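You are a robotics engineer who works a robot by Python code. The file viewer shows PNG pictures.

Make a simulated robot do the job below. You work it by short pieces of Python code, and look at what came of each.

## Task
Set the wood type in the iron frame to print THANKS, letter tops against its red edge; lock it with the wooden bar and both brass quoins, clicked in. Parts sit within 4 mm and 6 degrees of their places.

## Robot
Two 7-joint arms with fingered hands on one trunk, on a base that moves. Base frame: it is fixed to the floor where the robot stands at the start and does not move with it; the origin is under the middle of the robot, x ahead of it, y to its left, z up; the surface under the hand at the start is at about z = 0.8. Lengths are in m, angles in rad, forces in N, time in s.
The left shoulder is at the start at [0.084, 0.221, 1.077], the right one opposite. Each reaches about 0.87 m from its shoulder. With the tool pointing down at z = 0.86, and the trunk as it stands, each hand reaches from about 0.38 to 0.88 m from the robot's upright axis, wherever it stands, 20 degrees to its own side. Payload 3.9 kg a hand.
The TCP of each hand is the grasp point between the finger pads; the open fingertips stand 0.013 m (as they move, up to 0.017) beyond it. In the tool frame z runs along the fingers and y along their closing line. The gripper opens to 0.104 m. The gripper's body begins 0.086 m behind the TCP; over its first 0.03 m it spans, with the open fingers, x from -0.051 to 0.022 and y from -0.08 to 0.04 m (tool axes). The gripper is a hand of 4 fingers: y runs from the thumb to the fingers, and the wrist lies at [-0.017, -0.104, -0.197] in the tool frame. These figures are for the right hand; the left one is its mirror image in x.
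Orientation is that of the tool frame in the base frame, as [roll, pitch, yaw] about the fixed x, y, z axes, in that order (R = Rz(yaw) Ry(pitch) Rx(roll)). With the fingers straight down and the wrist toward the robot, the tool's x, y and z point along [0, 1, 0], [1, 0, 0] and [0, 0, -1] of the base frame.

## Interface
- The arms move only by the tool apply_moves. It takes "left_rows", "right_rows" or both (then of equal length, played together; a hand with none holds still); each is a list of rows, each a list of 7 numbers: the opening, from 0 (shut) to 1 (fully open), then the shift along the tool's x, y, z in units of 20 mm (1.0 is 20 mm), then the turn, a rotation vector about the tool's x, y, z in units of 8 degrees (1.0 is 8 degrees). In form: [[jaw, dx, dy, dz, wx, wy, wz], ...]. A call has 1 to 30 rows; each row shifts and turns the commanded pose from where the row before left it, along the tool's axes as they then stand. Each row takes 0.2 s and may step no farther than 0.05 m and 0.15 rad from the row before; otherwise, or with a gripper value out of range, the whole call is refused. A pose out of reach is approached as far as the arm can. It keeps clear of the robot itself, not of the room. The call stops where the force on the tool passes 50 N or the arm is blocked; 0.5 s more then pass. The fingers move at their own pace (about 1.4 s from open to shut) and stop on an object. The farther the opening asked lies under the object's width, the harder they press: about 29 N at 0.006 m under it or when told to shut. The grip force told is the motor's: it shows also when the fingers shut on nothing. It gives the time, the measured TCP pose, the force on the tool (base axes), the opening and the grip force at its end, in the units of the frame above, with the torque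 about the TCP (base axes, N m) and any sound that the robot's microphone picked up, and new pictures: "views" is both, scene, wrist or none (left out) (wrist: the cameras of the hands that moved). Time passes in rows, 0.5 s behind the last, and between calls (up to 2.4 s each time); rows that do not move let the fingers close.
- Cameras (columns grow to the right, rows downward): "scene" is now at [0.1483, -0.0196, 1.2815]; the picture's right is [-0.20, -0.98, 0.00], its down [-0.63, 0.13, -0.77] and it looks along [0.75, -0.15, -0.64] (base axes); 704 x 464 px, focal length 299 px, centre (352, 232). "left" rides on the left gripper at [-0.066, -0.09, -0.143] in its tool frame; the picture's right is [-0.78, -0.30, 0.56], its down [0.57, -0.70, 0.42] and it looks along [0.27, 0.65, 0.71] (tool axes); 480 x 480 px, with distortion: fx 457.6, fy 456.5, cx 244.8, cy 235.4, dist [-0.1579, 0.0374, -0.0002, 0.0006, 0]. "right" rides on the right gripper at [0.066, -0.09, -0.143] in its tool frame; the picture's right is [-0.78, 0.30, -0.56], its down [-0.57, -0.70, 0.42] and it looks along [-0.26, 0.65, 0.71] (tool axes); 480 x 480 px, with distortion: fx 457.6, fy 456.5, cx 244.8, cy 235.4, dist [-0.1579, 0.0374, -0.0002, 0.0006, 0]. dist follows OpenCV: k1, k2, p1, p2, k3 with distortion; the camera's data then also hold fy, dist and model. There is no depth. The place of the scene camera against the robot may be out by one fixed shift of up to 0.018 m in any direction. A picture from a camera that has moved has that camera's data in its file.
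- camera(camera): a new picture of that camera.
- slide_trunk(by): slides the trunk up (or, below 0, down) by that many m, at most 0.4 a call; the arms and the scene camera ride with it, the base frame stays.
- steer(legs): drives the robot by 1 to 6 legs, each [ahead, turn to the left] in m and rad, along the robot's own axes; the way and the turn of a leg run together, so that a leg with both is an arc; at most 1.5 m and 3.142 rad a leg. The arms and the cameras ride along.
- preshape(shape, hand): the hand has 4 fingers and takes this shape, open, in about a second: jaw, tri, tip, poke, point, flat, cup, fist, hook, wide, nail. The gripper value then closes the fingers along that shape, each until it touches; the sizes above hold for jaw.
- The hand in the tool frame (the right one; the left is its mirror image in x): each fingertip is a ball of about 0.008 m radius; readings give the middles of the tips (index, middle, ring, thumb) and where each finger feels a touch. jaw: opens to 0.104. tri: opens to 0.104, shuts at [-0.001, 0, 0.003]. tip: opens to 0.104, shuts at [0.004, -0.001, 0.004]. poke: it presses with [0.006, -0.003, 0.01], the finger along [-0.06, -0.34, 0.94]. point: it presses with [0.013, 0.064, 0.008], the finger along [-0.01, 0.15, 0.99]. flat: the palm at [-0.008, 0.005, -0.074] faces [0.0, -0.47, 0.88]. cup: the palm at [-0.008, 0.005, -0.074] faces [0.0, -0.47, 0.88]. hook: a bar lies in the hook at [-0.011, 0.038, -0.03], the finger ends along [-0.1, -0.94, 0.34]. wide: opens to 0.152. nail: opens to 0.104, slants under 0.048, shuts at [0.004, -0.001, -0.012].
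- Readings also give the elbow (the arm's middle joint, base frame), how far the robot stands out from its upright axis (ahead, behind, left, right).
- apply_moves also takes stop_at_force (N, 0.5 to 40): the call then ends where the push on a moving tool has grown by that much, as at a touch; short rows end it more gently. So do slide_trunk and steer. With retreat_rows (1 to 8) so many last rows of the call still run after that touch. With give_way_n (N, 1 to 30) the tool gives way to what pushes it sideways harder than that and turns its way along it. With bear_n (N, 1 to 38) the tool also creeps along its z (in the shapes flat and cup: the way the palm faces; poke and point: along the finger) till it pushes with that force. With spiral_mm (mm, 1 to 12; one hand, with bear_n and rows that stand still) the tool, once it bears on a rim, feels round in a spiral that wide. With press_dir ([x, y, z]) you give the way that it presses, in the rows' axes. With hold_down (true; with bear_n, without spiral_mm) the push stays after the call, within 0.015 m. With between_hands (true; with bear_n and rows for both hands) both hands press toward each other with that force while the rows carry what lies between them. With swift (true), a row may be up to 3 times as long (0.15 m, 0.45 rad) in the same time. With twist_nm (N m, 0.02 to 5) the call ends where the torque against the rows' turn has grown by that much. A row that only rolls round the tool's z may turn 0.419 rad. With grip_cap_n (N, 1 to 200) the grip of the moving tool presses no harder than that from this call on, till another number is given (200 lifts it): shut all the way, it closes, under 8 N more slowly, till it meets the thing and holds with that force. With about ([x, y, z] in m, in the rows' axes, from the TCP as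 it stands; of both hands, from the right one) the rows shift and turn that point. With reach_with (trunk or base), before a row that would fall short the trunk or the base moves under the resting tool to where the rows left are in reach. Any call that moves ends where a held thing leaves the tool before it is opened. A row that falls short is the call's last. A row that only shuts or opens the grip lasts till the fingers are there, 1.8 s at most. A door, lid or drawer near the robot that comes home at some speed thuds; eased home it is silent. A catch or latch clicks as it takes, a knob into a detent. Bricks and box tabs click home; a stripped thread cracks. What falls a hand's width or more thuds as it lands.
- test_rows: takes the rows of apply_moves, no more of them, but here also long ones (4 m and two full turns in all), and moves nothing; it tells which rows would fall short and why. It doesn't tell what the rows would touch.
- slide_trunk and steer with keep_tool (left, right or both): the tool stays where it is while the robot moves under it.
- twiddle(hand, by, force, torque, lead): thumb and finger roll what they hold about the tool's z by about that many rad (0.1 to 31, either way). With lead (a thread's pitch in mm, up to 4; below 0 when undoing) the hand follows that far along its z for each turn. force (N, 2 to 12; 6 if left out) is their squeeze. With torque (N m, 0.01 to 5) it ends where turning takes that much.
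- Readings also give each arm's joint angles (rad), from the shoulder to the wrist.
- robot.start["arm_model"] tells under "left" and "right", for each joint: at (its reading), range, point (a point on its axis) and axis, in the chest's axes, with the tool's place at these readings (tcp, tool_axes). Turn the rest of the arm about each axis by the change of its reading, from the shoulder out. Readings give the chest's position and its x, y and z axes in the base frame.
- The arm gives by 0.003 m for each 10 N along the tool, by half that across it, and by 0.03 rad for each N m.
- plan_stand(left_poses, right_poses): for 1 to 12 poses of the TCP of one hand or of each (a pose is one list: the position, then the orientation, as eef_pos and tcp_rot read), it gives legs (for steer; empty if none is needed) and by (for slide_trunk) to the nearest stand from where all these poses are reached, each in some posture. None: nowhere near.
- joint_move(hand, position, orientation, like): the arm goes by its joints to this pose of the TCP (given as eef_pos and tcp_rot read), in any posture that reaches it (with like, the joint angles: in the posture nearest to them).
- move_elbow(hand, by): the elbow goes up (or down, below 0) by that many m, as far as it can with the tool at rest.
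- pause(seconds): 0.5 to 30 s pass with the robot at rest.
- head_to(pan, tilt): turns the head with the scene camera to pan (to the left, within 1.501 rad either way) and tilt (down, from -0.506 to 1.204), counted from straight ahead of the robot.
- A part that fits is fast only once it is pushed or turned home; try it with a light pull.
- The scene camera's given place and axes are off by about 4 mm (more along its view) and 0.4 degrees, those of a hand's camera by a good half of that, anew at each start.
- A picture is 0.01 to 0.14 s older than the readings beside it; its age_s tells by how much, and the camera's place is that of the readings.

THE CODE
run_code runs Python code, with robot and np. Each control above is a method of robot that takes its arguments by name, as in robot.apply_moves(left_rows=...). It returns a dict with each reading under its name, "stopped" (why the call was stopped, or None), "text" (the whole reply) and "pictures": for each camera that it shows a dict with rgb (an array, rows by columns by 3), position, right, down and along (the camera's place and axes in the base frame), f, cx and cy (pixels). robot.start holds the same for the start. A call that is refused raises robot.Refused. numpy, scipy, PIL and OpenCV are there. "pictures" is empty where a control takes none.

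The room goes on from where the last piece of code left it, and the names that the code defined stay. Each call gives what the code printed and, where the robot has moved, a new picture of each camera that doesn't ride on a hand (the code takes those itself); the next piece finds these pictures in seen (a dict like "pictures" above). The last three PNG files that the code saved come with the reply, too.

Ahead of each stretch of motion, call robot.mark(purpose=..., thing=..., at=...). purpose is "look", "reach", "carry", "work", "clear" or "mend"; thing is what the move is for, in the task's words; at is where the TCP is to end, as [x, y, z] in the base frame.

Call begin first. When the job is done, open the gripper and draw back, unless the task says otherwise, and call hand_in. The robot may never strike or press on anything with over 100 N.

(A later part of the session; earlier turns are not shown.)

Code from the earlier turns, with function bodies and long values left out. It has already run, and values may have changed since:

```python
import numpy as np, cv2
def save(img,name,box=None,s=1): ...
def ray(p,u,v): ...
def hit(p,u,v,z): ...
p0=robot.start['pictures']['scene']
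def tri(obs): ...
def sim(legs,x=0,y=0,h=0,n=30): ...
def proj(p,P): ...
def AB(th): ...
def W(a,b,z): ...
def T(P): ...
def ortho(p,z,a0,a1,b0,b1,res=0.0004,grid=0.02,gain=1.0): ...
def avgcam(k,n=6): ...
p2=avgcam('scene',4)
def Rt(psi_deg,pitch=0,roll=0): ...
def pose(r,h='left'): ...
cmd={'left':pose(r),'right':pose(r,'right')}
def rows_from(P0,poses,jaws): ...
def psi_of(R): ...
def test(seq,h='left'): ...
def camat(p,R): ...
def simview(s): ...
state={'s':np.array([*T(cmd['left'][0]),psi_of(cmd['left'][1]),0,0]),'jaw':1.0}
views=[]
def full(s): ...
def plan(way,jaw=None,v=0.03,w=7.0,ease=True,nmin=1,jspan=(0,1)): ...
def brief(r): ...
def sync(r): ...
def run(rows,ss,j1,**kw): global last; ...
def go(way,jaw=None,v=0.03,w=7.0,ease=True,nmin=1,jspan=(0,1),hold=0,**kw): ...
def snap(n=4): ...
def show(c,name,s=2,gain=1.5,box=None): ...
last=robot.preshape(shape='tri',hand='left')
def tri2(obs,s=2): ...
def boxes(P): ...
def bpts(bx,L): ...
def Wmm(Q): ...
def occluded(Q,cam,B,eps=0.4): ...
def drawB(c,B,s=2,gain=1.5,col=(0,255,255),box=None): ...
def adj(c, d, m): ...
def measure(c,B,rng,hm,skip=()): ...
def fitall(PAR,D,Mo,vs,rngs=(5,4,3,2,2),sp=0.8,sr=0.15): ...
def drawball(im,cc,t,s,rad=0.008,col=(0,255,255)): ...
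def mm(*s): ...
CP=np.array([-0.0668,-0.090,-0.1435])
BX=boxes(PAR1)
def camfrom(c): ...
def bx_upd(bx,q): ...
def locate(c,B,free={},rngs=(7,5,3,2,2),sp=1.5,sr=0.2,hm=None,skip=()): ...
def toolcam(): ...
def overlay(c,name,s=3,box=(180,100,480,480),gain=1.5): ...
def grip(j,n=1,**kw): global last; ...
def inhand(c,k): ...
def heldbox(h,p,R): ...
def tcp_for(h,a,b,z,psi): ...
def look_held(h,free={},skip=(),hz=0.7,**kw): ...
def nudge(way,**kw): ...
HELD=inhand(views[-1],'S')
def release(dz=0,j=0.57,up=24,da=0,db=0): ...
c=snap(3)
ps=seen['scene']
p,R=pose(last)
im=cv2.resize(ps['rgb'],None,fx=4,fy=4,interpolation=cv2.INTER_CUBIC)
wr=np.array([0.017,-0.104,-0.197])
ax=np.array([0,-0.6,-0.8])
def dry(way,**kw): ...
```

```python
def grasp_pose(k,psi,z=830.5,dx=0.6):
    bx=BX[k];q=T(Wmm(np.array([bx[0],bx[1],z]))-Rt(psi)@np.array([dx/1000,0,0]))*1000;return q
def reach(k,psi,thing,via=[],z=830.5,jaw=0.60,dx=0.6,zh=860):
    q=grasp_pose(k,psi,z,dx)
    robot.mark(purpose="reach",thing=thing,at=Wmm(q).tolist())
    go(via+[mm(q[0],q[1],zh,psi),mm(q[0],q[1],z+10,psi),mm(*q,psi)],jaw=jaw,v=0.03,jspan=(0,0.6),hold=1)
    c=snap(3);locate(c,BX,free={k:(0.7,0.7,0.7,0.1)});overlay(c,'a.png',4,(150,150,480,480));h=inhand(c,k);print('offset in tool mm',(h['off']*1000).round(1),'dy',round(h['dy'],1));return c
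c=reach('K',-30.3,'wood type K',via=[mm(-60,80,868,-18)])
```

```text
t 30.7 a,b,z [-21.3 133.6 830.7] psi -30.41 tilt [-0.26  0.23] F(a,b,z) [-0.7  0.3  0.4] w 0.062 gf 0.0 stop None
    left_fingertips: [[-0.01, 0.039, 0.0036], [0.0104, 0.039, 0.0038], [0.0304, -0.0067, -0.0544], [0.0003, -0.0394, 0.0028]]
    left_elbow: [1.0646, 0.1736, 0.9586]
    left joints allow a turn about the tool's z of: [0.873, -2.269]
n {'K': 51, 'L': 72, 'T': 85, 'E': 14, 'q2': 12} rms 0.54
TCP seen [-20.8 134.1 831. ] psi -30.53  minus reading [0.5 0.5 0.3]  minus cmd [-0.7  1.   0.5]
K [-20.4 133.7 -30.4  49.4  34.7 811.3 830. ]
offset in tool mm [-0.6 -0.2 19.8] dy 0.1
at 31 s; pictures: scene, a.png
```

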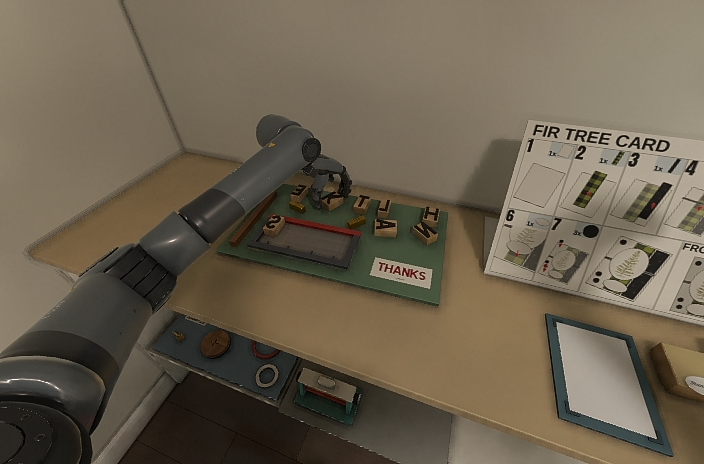

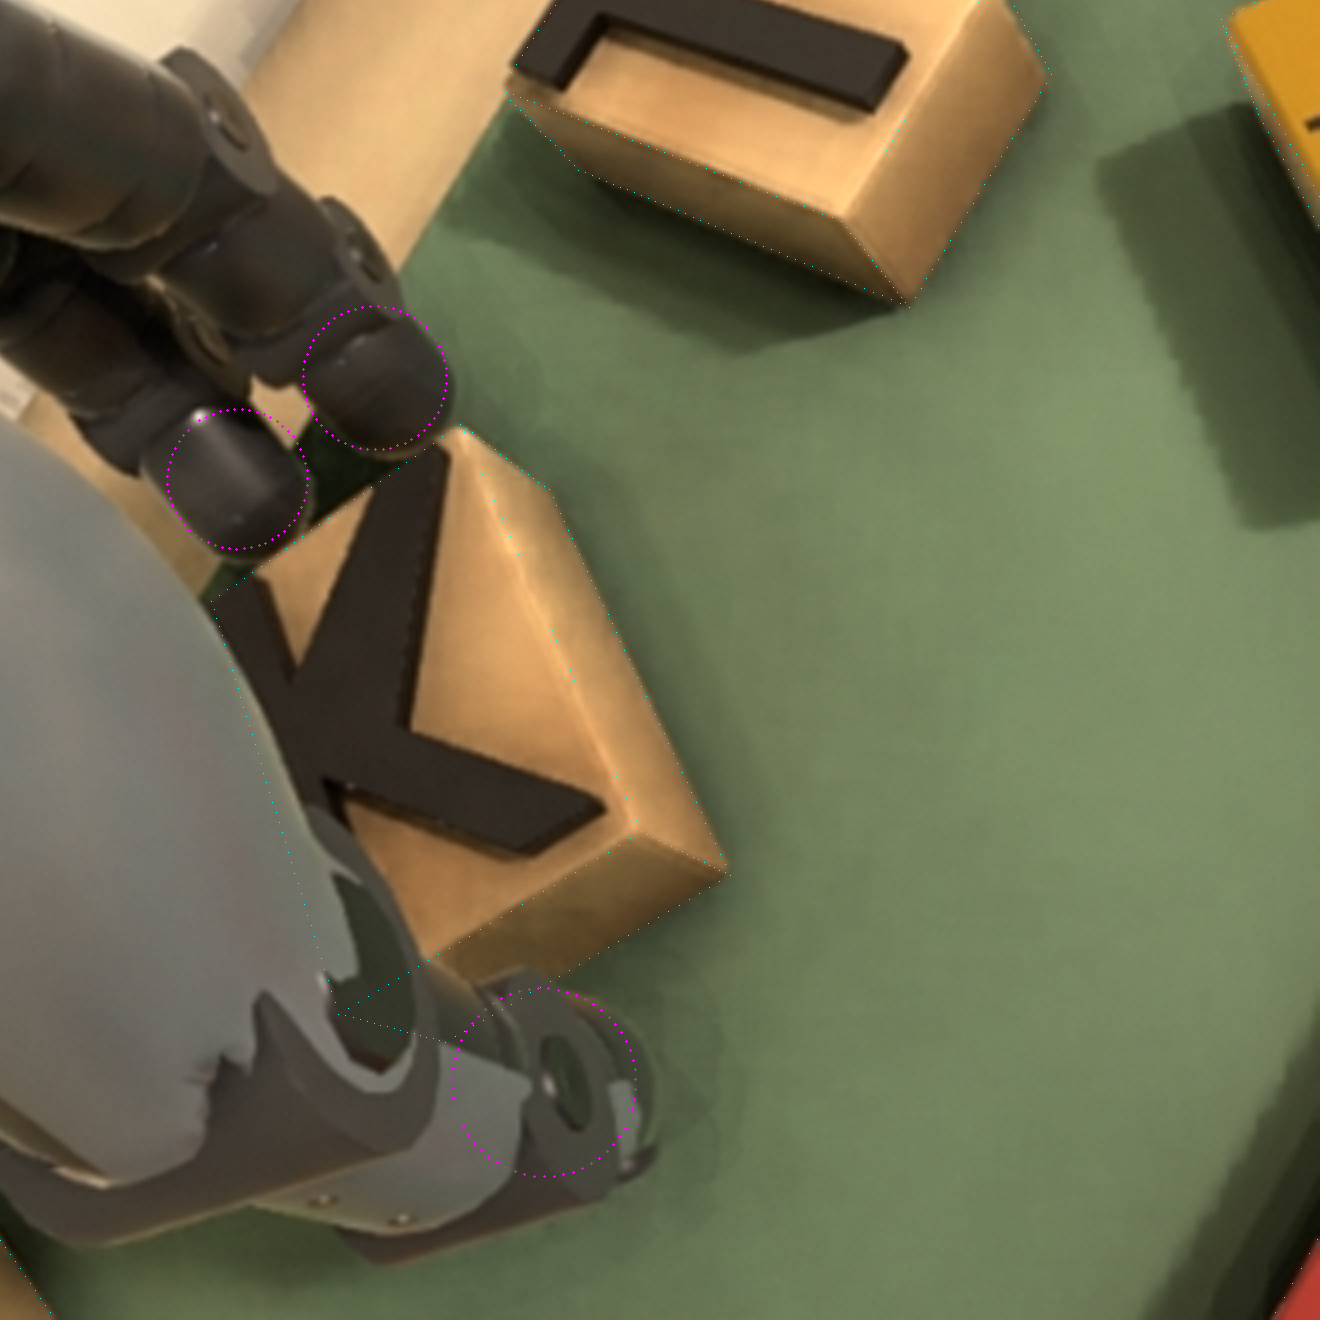

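```python
def take(k,j=0.40,cap=12):
    global HELD
    grip(j,grip_cap_n=cap)
    c=snap(3);locate(c,BX,free={k:(2,2,2,0.3)});overlay(c,'a.png',4,(150,150,480,480));HELD=inhand(c,k);print('offset in tool mm',(HELD['off']*1000).round(1),'dy',round(HELD['dy'],1));BX[k]=c['BB'][k]
take('K')
```

```text
t 32.0 a,b,z [-21.4 133.4 831.1] psi -30.41 tilt [-0.26  0.23] F(a,b,z) [-0.3 -0.4  0.6] w 0.0447 gf 12.3 stop None
    left_mean force: [-0.11, -0.03, -0.03]
    left_fingertips: [[-0.01, 0.0308, 0.0037], [0.011, 0.0297, 0.0047], [0.03, -0.0067, -0.0592], [-0.0002, -0.0309, 0.0031]]
    left_touch: [[-0.0099, 0.0257, 0.0047], [0.0113, 0.0244, 0.0041], -, [-0.0006, -0.0247, 0.0032]]
    left_elbow: [1.0646, 0.1736, 0.9586]
    left joints allow a turn about the tool's z of: [0.873, -2.269]
n {'K': 49, 'L': 74, 'T': 87, 'E': 15, 'red': 1, 'q2': 13} rms 0.52
TCP seen [-20.8 133.8 831.3] psi -30.50  minus reading [0.6 0.5 0.2]  minus cmd [-0.7  0.8  0.8]
K [-20.6 133.3 -28.9  49.4  34.7 811.2 830. ]
offset in tool mm [-0.5 -0.5 20. ] dy 1.6
at 32 s; pictures: scene, a.png
```

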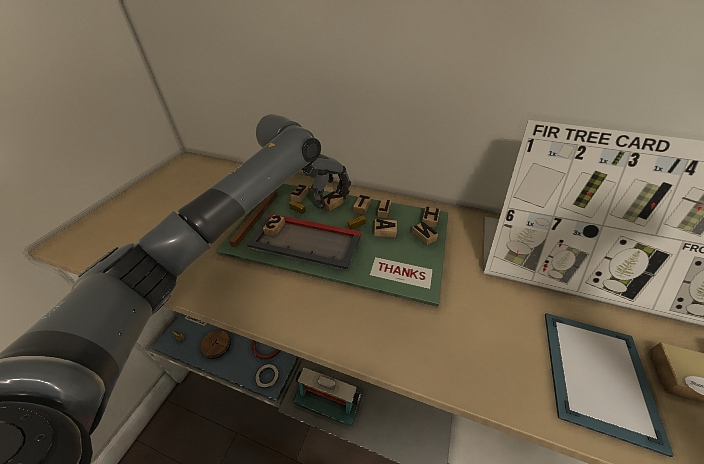

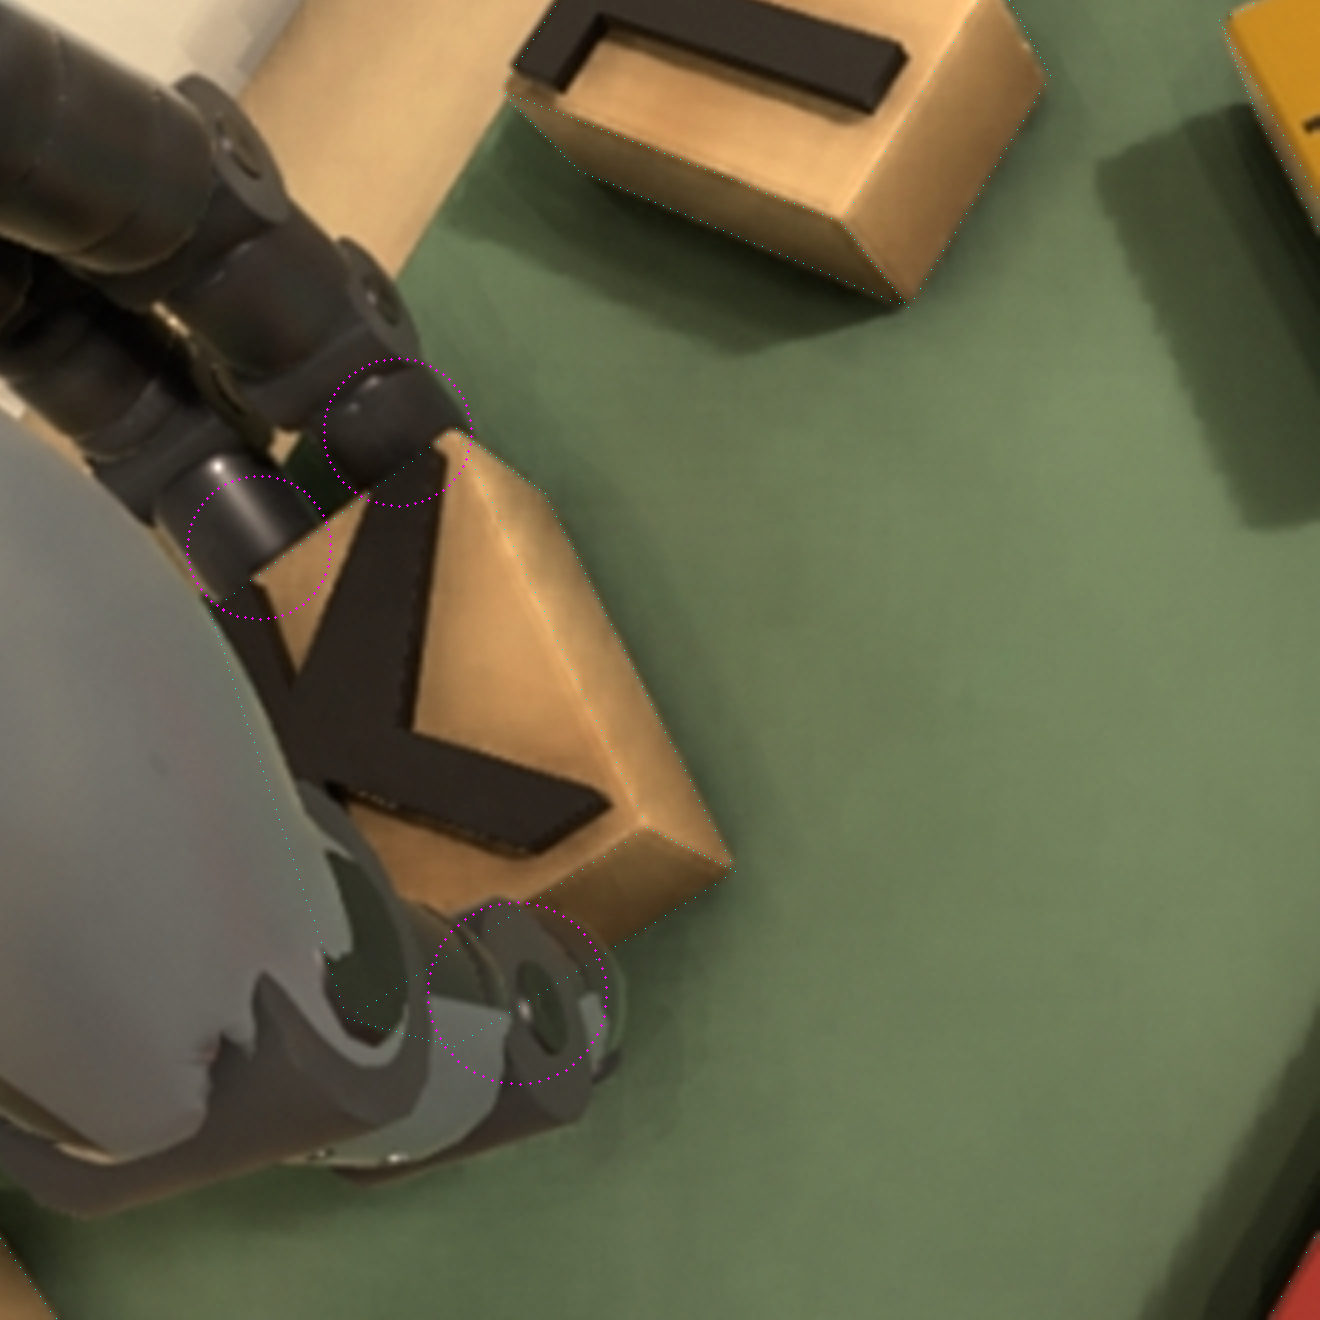

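```python
psi=-180-HELD['dy'];tg=tcp_for(HELD,-84.3+6,3.0-4,816.9+5,psi);print(np.round(tg,1))
robot.mark(purpose="carry",thing="wood type K",at=W(*mm(*tcp_for(HELD,-84.3,3.0,816.9,psi))[:3]).tolist())
go([mm(-20,132,852,-32),mm(-28,108,872,-52),mm(-55,35,876,-110),mm(tg[0]+3,tg[1],868,psi+5),mm(tg[0],tg[1],853,psi),mm(*tg)],v=0.036,w=7.5,hold=1)
c,_=look_held(HELD);overlay(c,'a.png',3,(0,0,480,480));print(inhand(c,'K'))
```

```text
[ -77.8   -1.6  841.9 -181.6]
t 36.9 a,b,z [-76.1  -2.4 841.6] psi 178.50 tilt [0.21 0.11] F(a,b,z) [-0.9  1.1 -0.7] w 0.044 gf 12.0 stop None
    left_fingertips: [[-0.01, 0.0308, 0.0037], [0.011, 0.0297, 0.0047], [0.0303, -0.0041, -0.0641], [0.0011, -0.0303, 0.0025]]
    left_touch: [[-0.01, 0.0248, 0.0042], [0.0114, 0.0258, 0.004], -, [0.0014, -0.0254, 0.0037]]
    left_elbow: [1.0756, 0.1171, 1.1059]
    left joints allow a turn about the tool's z of: [0.349, -2.443]
n {'K': 39, 'lw': 56, 'S': 68, 'rw': 29, 'bar': 60, 'red': 44, 'near': 22} rms 0.53
TCP seen [-75.6  -2.7 842.2] psi 178.35  minus reading [ 0.6 -0.3  0.6]  minus cmd [ 2.2 -1.1  0.2]
K [-75.4  -2.4 180.1  49.4  34.7 821.4 840.2]
{'k': 'K', 'off': array([ 0.0001203 , -0.00019687,  0.02071541]), 'dy': np.float64(1.7886506227871735), 'dims': (np.float64(49.44418187498314), np.float64(34.70030441041337), np.float64(18.758213574258093))}
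at 37 s; pictures: scene, a.png
```

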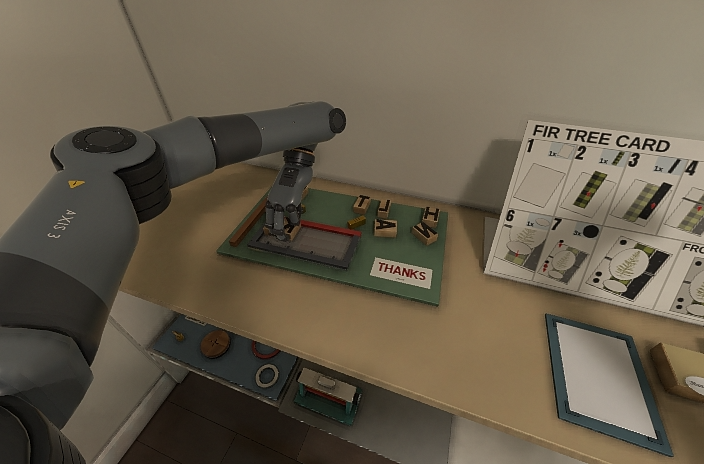

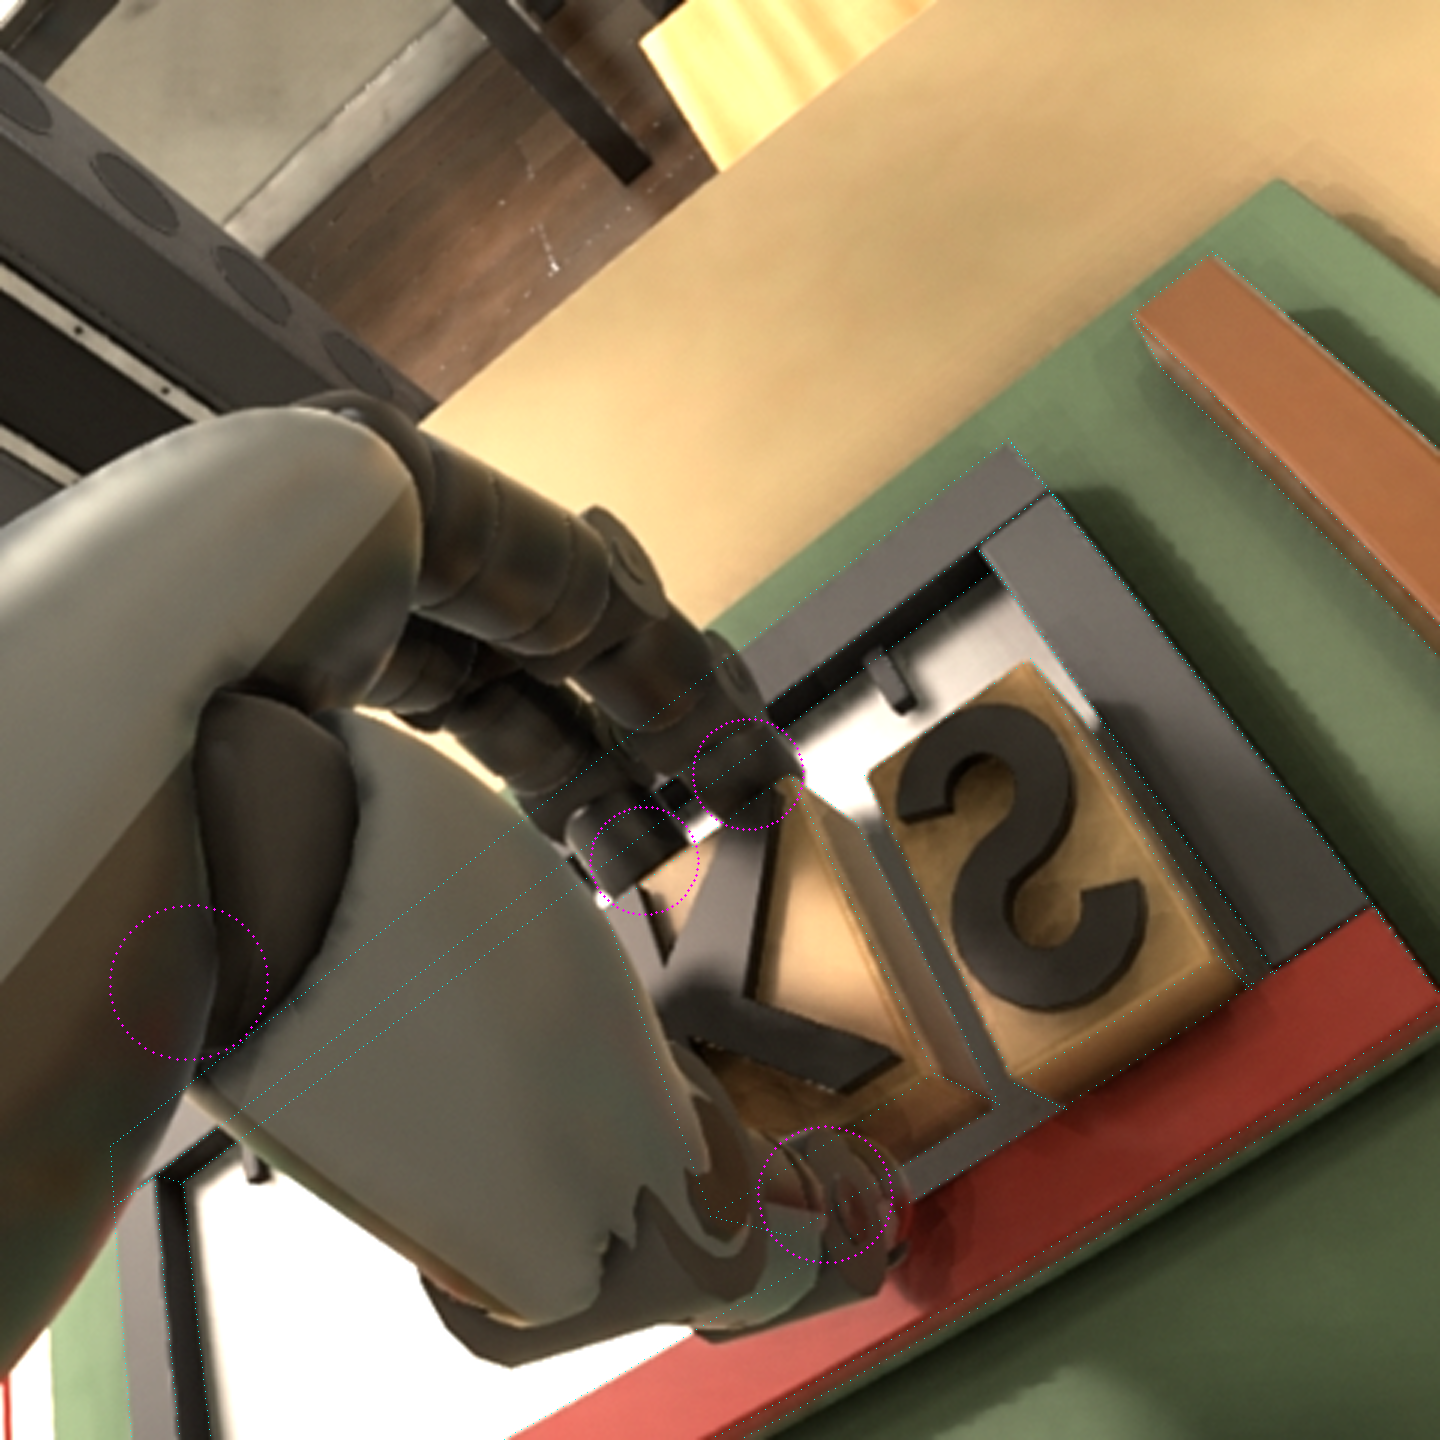

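```python
HELD=inhand(views[-1],'K')
nudge([(-5.0,4.6,-2.4),(-8.9,5.4,-3.0)],hold=2,stop_at_force=8)
c,_=look_held(HELD,free={'S':(2,1,2,0.1)},hz=0.3);overlay(c,'a.png',4,(150,120,480,480))
```

```text
t 38.2 a,b,z [-85.    4.7 838.5] psi 178.61 tilt [0.09 0.11] F(a,b,z) [ 1.5 -2.1 -0.7] w 0.044 gf 12.0 stop None
    left_mean force: [-1.18, 1.15, -0.08]
    left_fingertips: [[-0.01, 0.0308, 0.0037], [0.0108, 0.0315, 0.004], [0.0303, -0.0041, -0.0641], [0.0011, -0.0303, 0.0025]]
    left_touch: [[-0.0096, 0.026, 0.0036], [0.0112, 0.0251, 0.0037], -, [0.0007, -0.0255, 0.0027]]
    left_elbow: [1.0754, 0.1125, 1.1006]
    left joints allow a turn about the tool's z of: [0.349, -2.618]
n {'K': 5, 'lw': 55, 'S': 41, 'rw': 22, 'bar': 84, 'red': 35, 'near': 16} rms 0.58
TCP seen [-84.7   2.9 839.7] psi 178.32  minus reading [ 0.3 -1.9  1.2]  minus cmd [ 2.  -1.   0.8]
K [-85.6   4.4 180.7  49.4  34.7 817.8 836.5]
S [-116.1    2.2   -0.3   49.4   27.9  816.9  835.7]
at 38 s; pictures: scene, a.png
```

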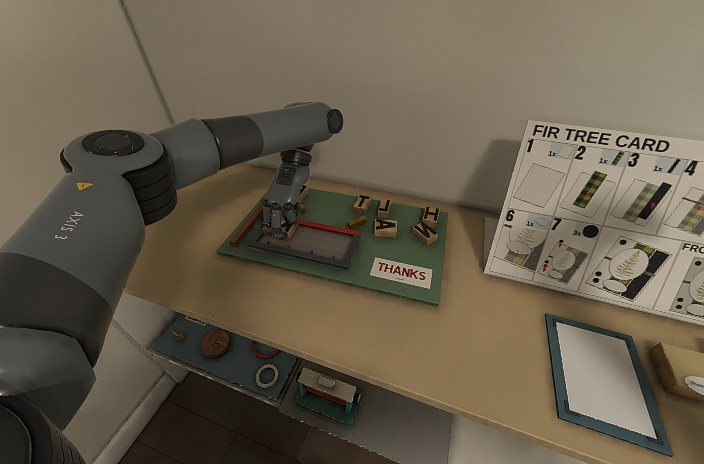

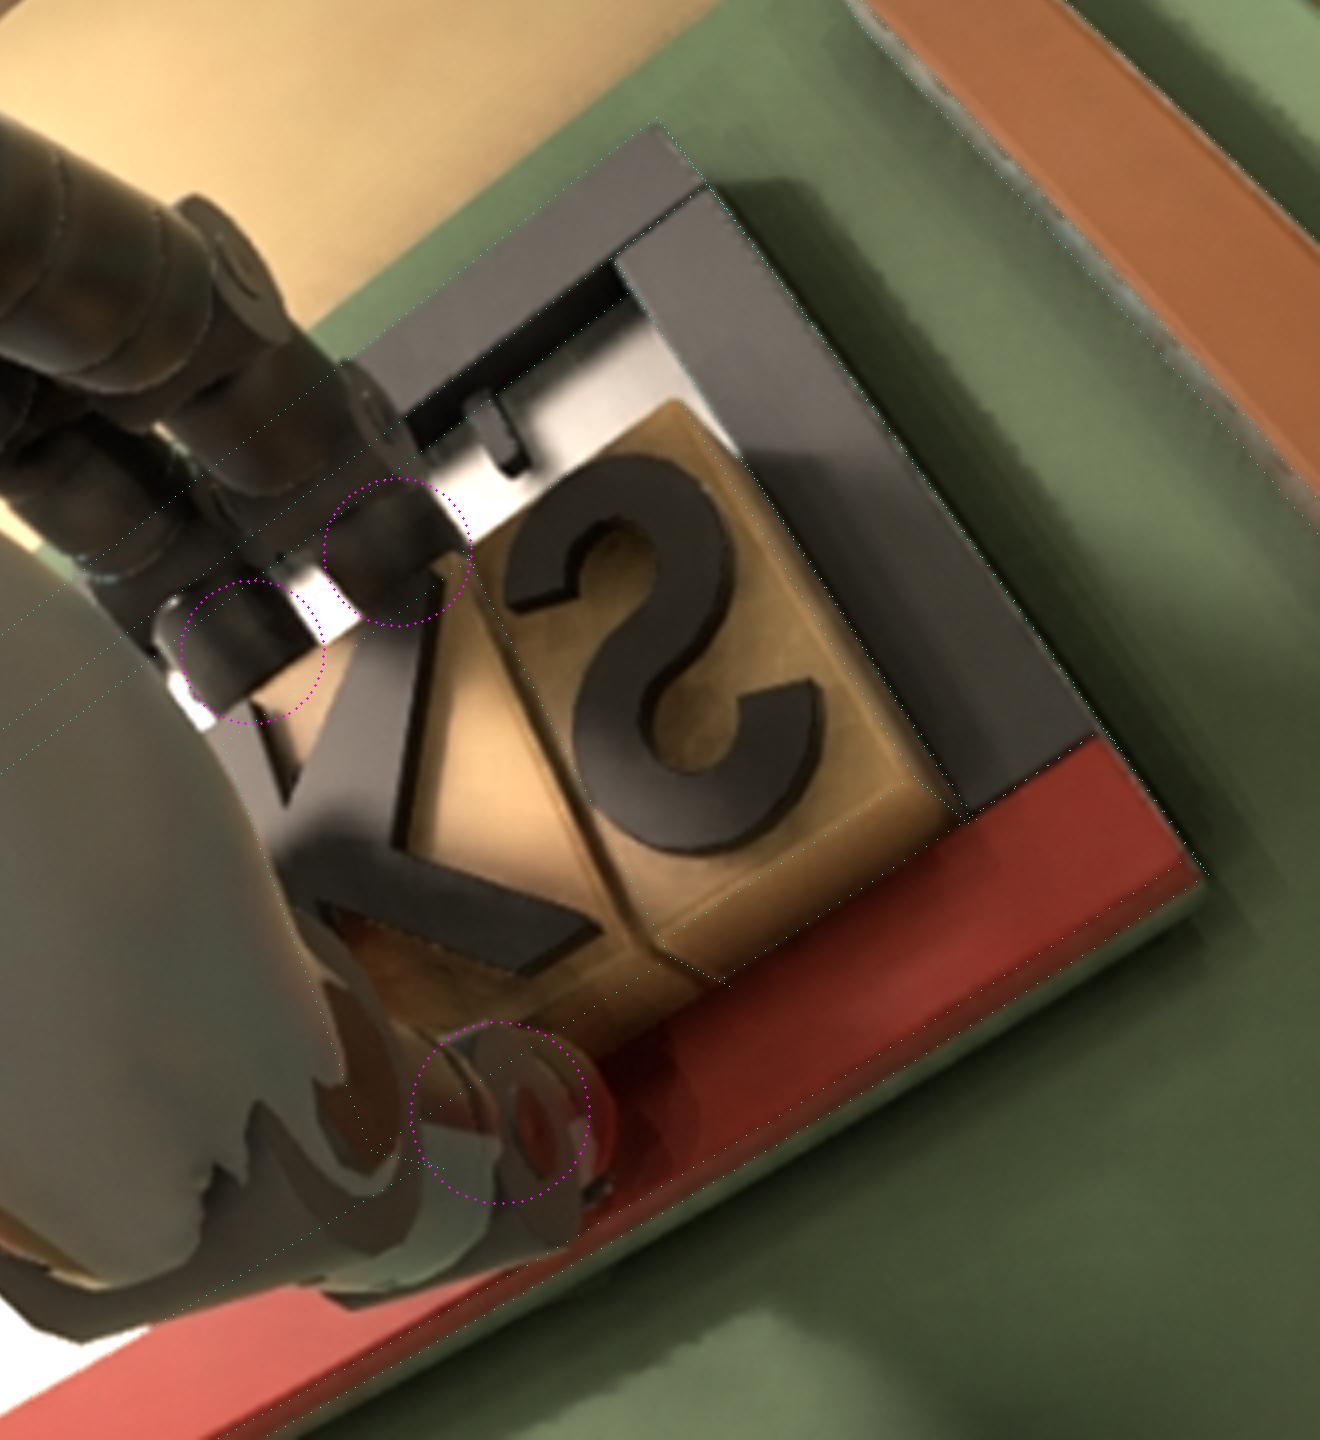

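```python
robot.mark(purpose="clear",thing="wood type K",at=W(-0.085,0.003,0.864).tolist())
release(up=25)
BX['S']=(-116.1,2.8,-0.3,49.4,27.9,816.9,835.7);BX['K']=(-84.8,2.8,180,49.4,34.7,816.9,835.7)
c=snap(3);locate(c,BX,free={'S':(1,1,1,0.1),'K':(1,1,1,0.1)});overlay(c,'a.png',4,(150,120,480,480))
q=grasp_pose('N',49.9)
dry([mm(-40,0,880,-140),mm(60,10,890,-50),mm(190,65,875,40),mm(q[0],q[1],860,49.9),mm(*q,49.9)],v=0.036,w=8);
```

```text
t 40.1 a,b,z [-86.4   4.  864.1] psi 178.61 tilt [0.26 0.11] F(a,b,z) [ 0.4 -1.   0.1] w 0.0592 gf 0.1 stop None
    left_fingertips: [[-0.0105, 0.0376, 0.0041], [0.0104, 0.0384, 0.0035], [0.0302, -0.007, -0.0535], [-0.0007, -0.0391, 0.0028]]
    left_elbow: [1.0719, 0.1105, 1.1166]
    left joints allow a turn about the tool's z of: [0.349, -2.618]
n {'K': 34, 'lw': 55, 'S': 54, 'rw': 33, 'bar': 83, 'red': 45, 'near': 27} rms 0.58
TCP seen [-84.5   4.  864.7] psi 178.33  minus reading [ 1.8 -0.   0.6]  minus cmd [2.2 0.1 0.8]
S [-116.4    2.7    0.2   49.4   27.9  816.9  835.7]
K [-84.4   3.  181.6  49.4  34.7 816.9 835.7]
35 every row is in reach
at 40 s; pictures: scene, a.png
```

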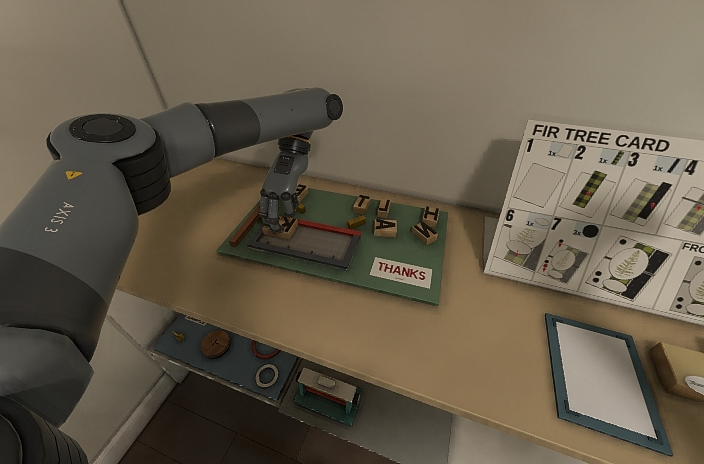

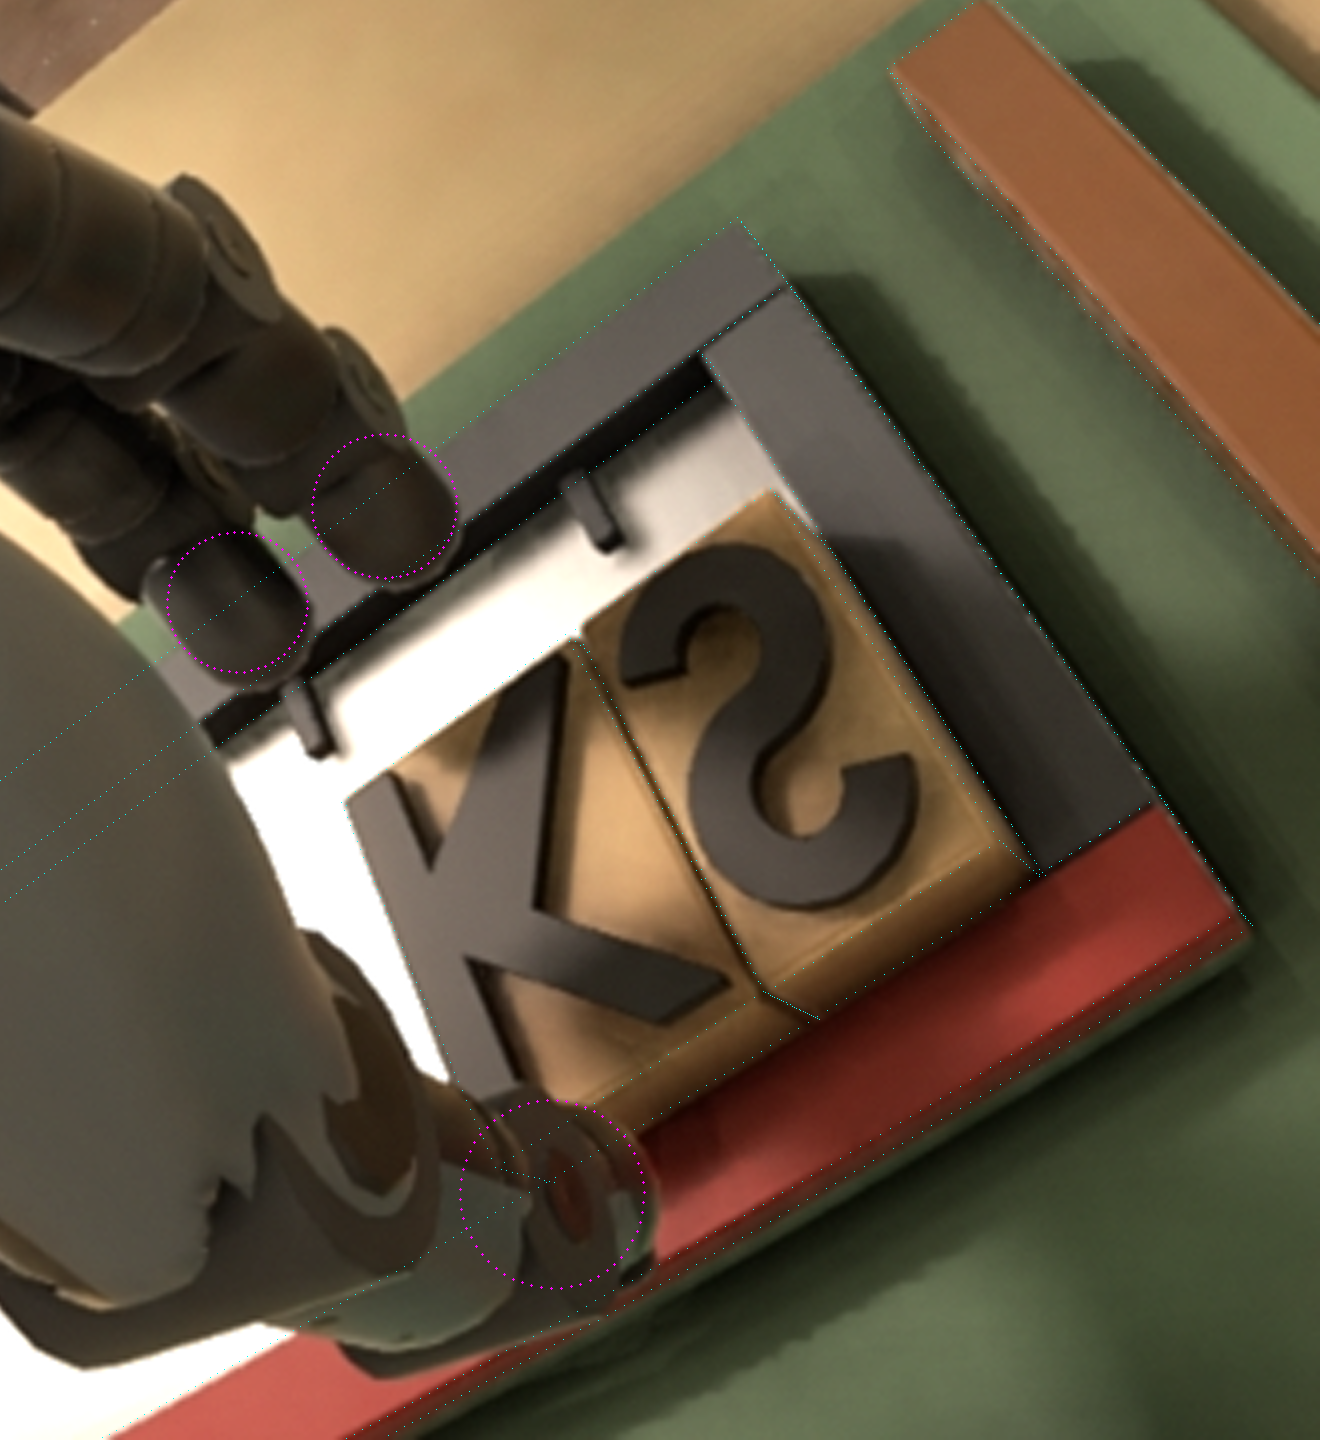

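```python
BX['S']=(-116.4,2.8,0,49.4,27.9,816.9,835.7);BX['K']=(-84.6,2.9,180.8,49.4,34.7,816.9,835.7)
for n,o in {'board BL':[(p0,425,193.5),(p2,484,273)],'board TL':[(p0,468,91.5),(p2,527.5,121)]}.items():
    print(n,(T(tri(o))*1000).round(0))
print('BL on bench',(T(hit(p2,484,273,0.803))*1000).round(0))
q=grasp_pose('N',49.9);p=Wmm(q);R=Rt(49.9)
for n,v in {'cam':CP,'wrist':np.array([0.017,-0.104,-0.197])}.items(): print(n,(T(p+R@v)*1000).round(0))
save(np.clip(seen['scene']['rgb']*1.5,0,255).astype(np.uint8),'a.png',(200,80,560,320),4)
```

```text
board BL [351.  20. 794.]
board TL [ 356.  169. 1053.]
BL on bench [348.  10. 803.]
cam [333.  73. 974.]
wrist [ 290.   -0. 1028.]
at 40 s; pictures: a.png
```

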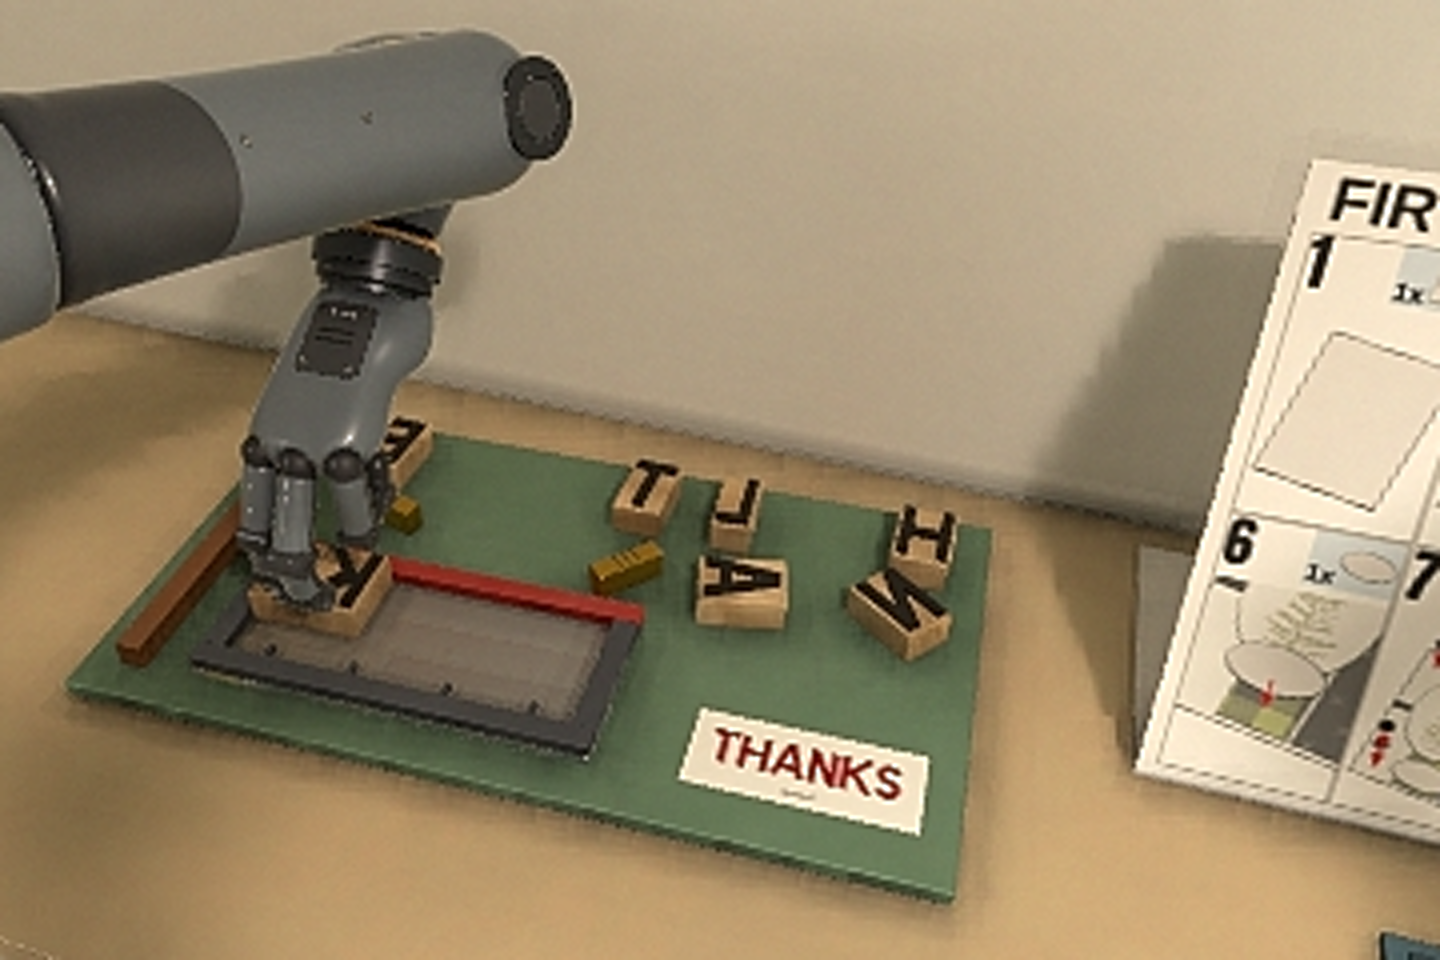

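```python
q=grasp_pose('N',49.9)
robot.mark(purpose="reach",thing="wood type N",at=Wmm(q).tolist())
rows,ss,j=plan([mm(-40,2,878,-140),mm(60,15,885,-50),mm(195,68,872,38),mm(q[0],q[1],856,49.9)],jaw=0.60,v=0.04,w=8.5,ease=False);print(len(rows))
run(rows,ss,j)
c=snap(3);locate(c,BX,free={'N':(1.5,1.5,1.5,0.1)},rngs=(4,3,2,2));overlay(c,'a.png',3,(0,0,480,480));print(inhand(c,'N'))
```

```text
28
t 46.2 a,b,z [222.4  79.8 858.3] psi 49.74 tilt [ 0.03 -0.34] F(a,b,z) [ 0.2 -0.2  1.1] w 0.0617 gf 0.0 stop None
    left_fingertips: [[-0.0099, 0.0397, 0.0041], [0.0106, 0.0389, 0.0037], [0.0302, -0.007, -0.0535], [-0.0007, -0.0391, 0.0028]]
    left_elbow: [0.9615, -0.0062, 1.1759]
    left joints allow a turn about the tool's z of: [1.571, -0.698]
n {'near': 13, 'H': 64, 'rw': 32, 'N': 43} rms 0.49
TCP seen [223.3  80.4 858.2] psi 49.76  minus reading [ 0.8  0.6 -0.1]  minus cmd [2.3 0.6 2.2]
N [221.5  79.8  50.1  49.4  31.  811.3 830. ]
{'k': 'N', 'off': array([0.00198658, 0.00084963, 0.04692222]), 'dy': np.float64(0.3565222215970465), 'dims': (np.float64(49.44418187498314), np.float64(31.007826938552682), np.float64(18.758213574258093))}
at 46 s; pictures: scene, a.png
```

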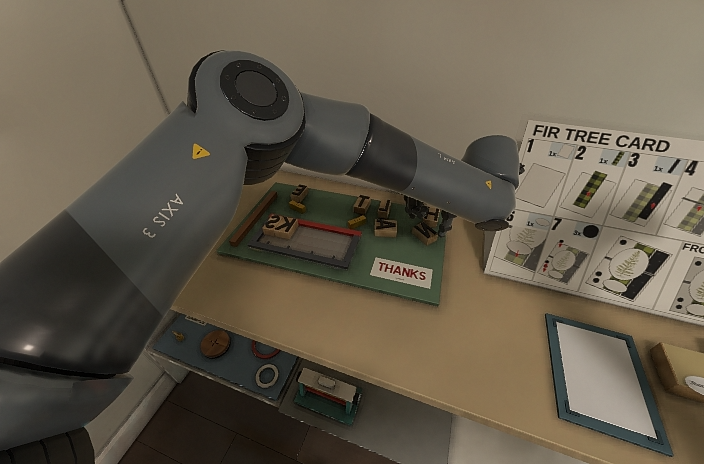

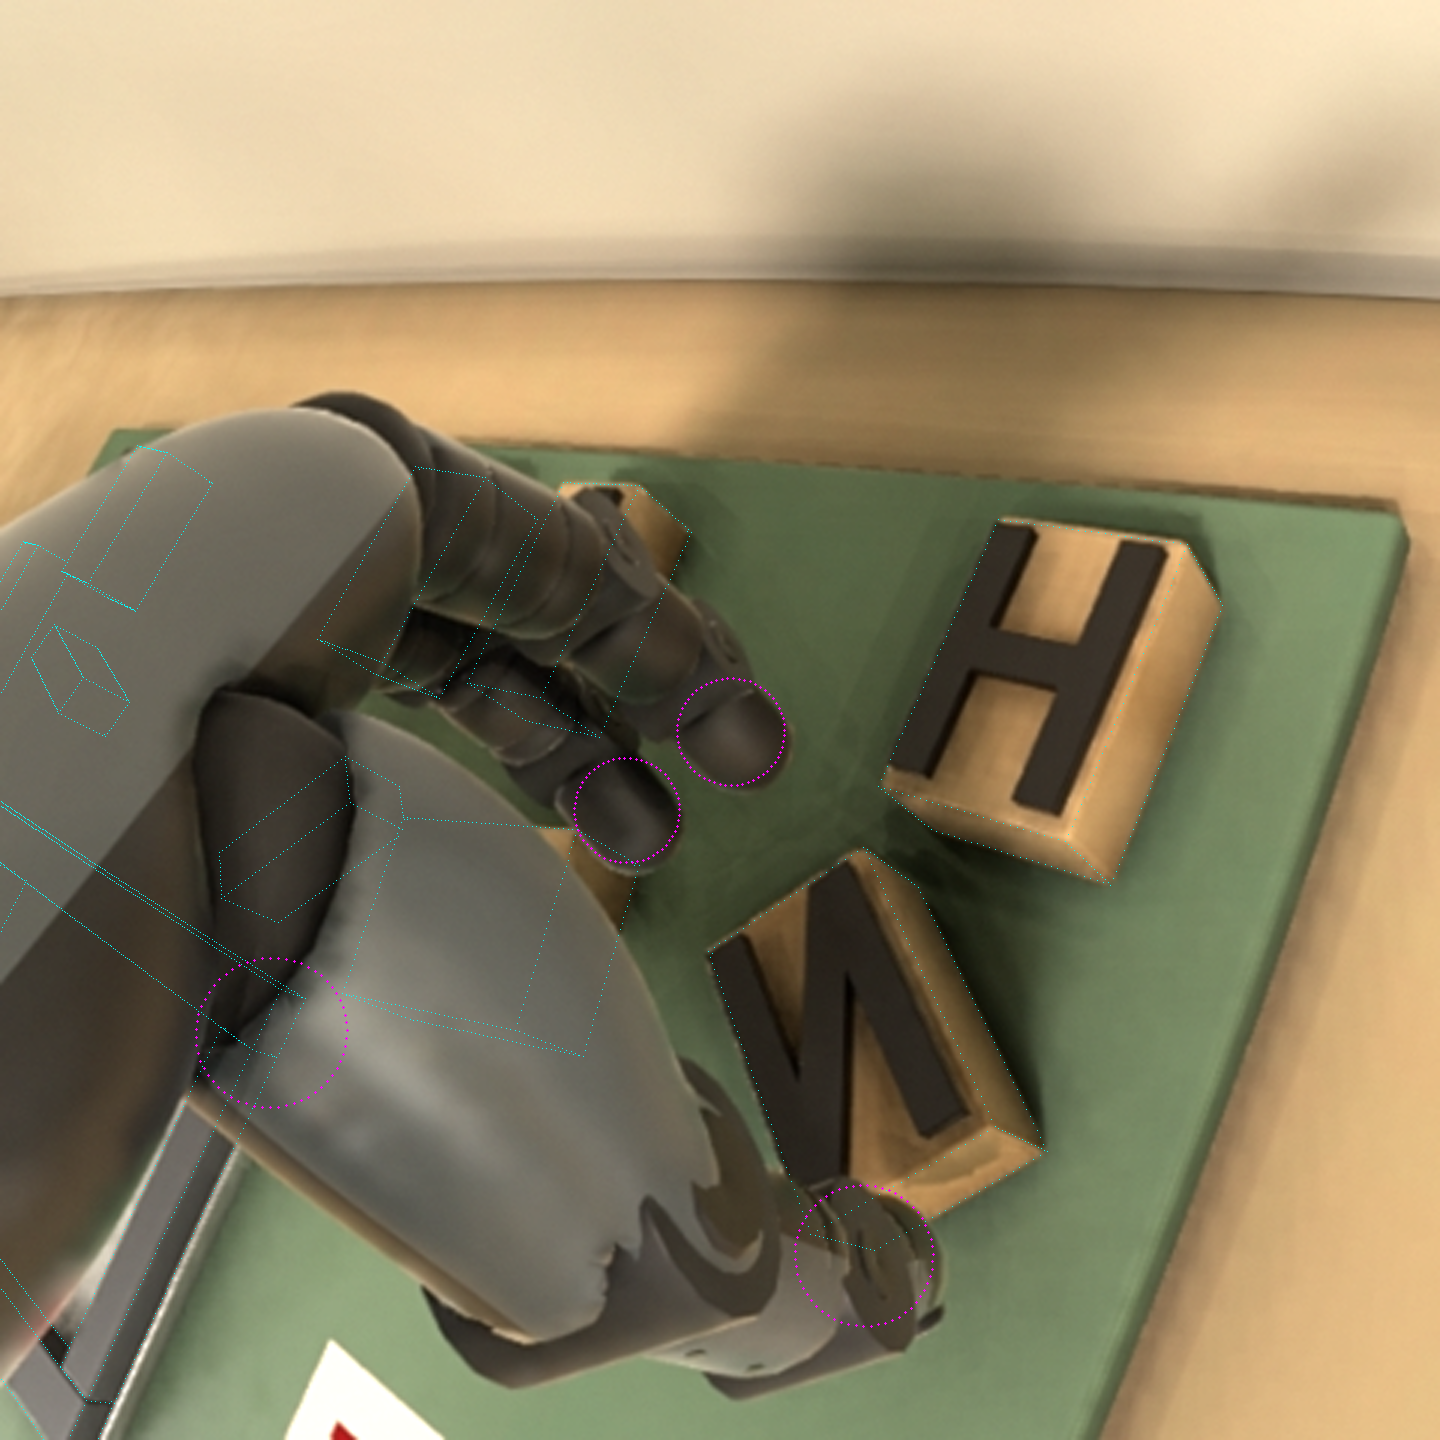

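```python
BX['N']=views[-1]['BB']['N']
nudge([(-1.2,-0.2,-16),(-1.2,-0.2,-26)],v=0.014,hold=1)
c=snap(2);locate(c,BX,free={'N':(0.7,0.7,0.7,0.1)},rngs=(4,3,2,2));h=inhand(c,'N');print((h['off']*1000).round(1))
if 17.5<h['off'][2]*1000<21.0 and not last['stopped']: take('N')
```

```text
t 47.2 a,b,z [222.8  79.9 831.2] psi 49.74 tilt [-0.03 -0.34] F(a,b,z) [0.6 0.1 0.2] w 0.0617 gf 0.1 stop None
    left_fingertips: [[-0.0099, 0.0397, 0.0041], [0.0106, 0.0389, 0.0037], [0.0302, -0.007, -0.0535], [-0.0007, -0.0391, 0.0028]]
    left_elbow: [0.9621, -0.0085, 1.1577]
    left joints allow a turn about the tool's z of: [1.396, -0.698]
n {'H': 63, 'L': 10, 'E': 7, 'N': 32} rms 0.46
TCP seen [222.7  81.6 830.7] psi 49.66  minus reading [-0.1  1.6 -0.5]  minus cmd [3.  1.9 0.7]
N [221.9  80.   50.4  49.4  31.  811.3 830. ]
[ 1.9 -0.4 19.4]
t 48.7 a,b,z [222.9  80.1 831.5] psi 49.63 tilt [ 0.03 -0.34] F(a,b,z) [-0.5 -1.   0.1] w 0.0433 gf 10.4 stop None
    left_mean force: [0.0, -0.16, 0.18]
    left_fingertips: [[-0.0097, 0.0292, 0.0042], [0.0106, 0.0302, 0.0034], [0.03, -0.0072, -0.059], [0.0001, -0.0315, 0.0026]]
    left_touch: [[-0.0094, 0.0232, 0.0041], [0.011, 0.0236, 0.0043], -, [-0.0004, -0.0259, 0.0031]]
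    left_elbow: [0.9584, -0.0084, 1.1586]
    left joints allow a turn about the tool's z of: [1.396, -0.698]
n {'H': 65, 'L': 10, 'E': 9, 'N': 41} rms 0.58
TCP seen [222.5  81.7 830.8] psi 49.66  minus reading [-0.3  1.6 -0.7]  minus cmd [2.8 2.1 0.8]
N [222.6  78.   48.2  49.4  31.  811.3 830.1]
offset in tool mm [ 2.9 -2.5 19.5] dy -1.5
at 49 s; pictures: scene, a.png
```

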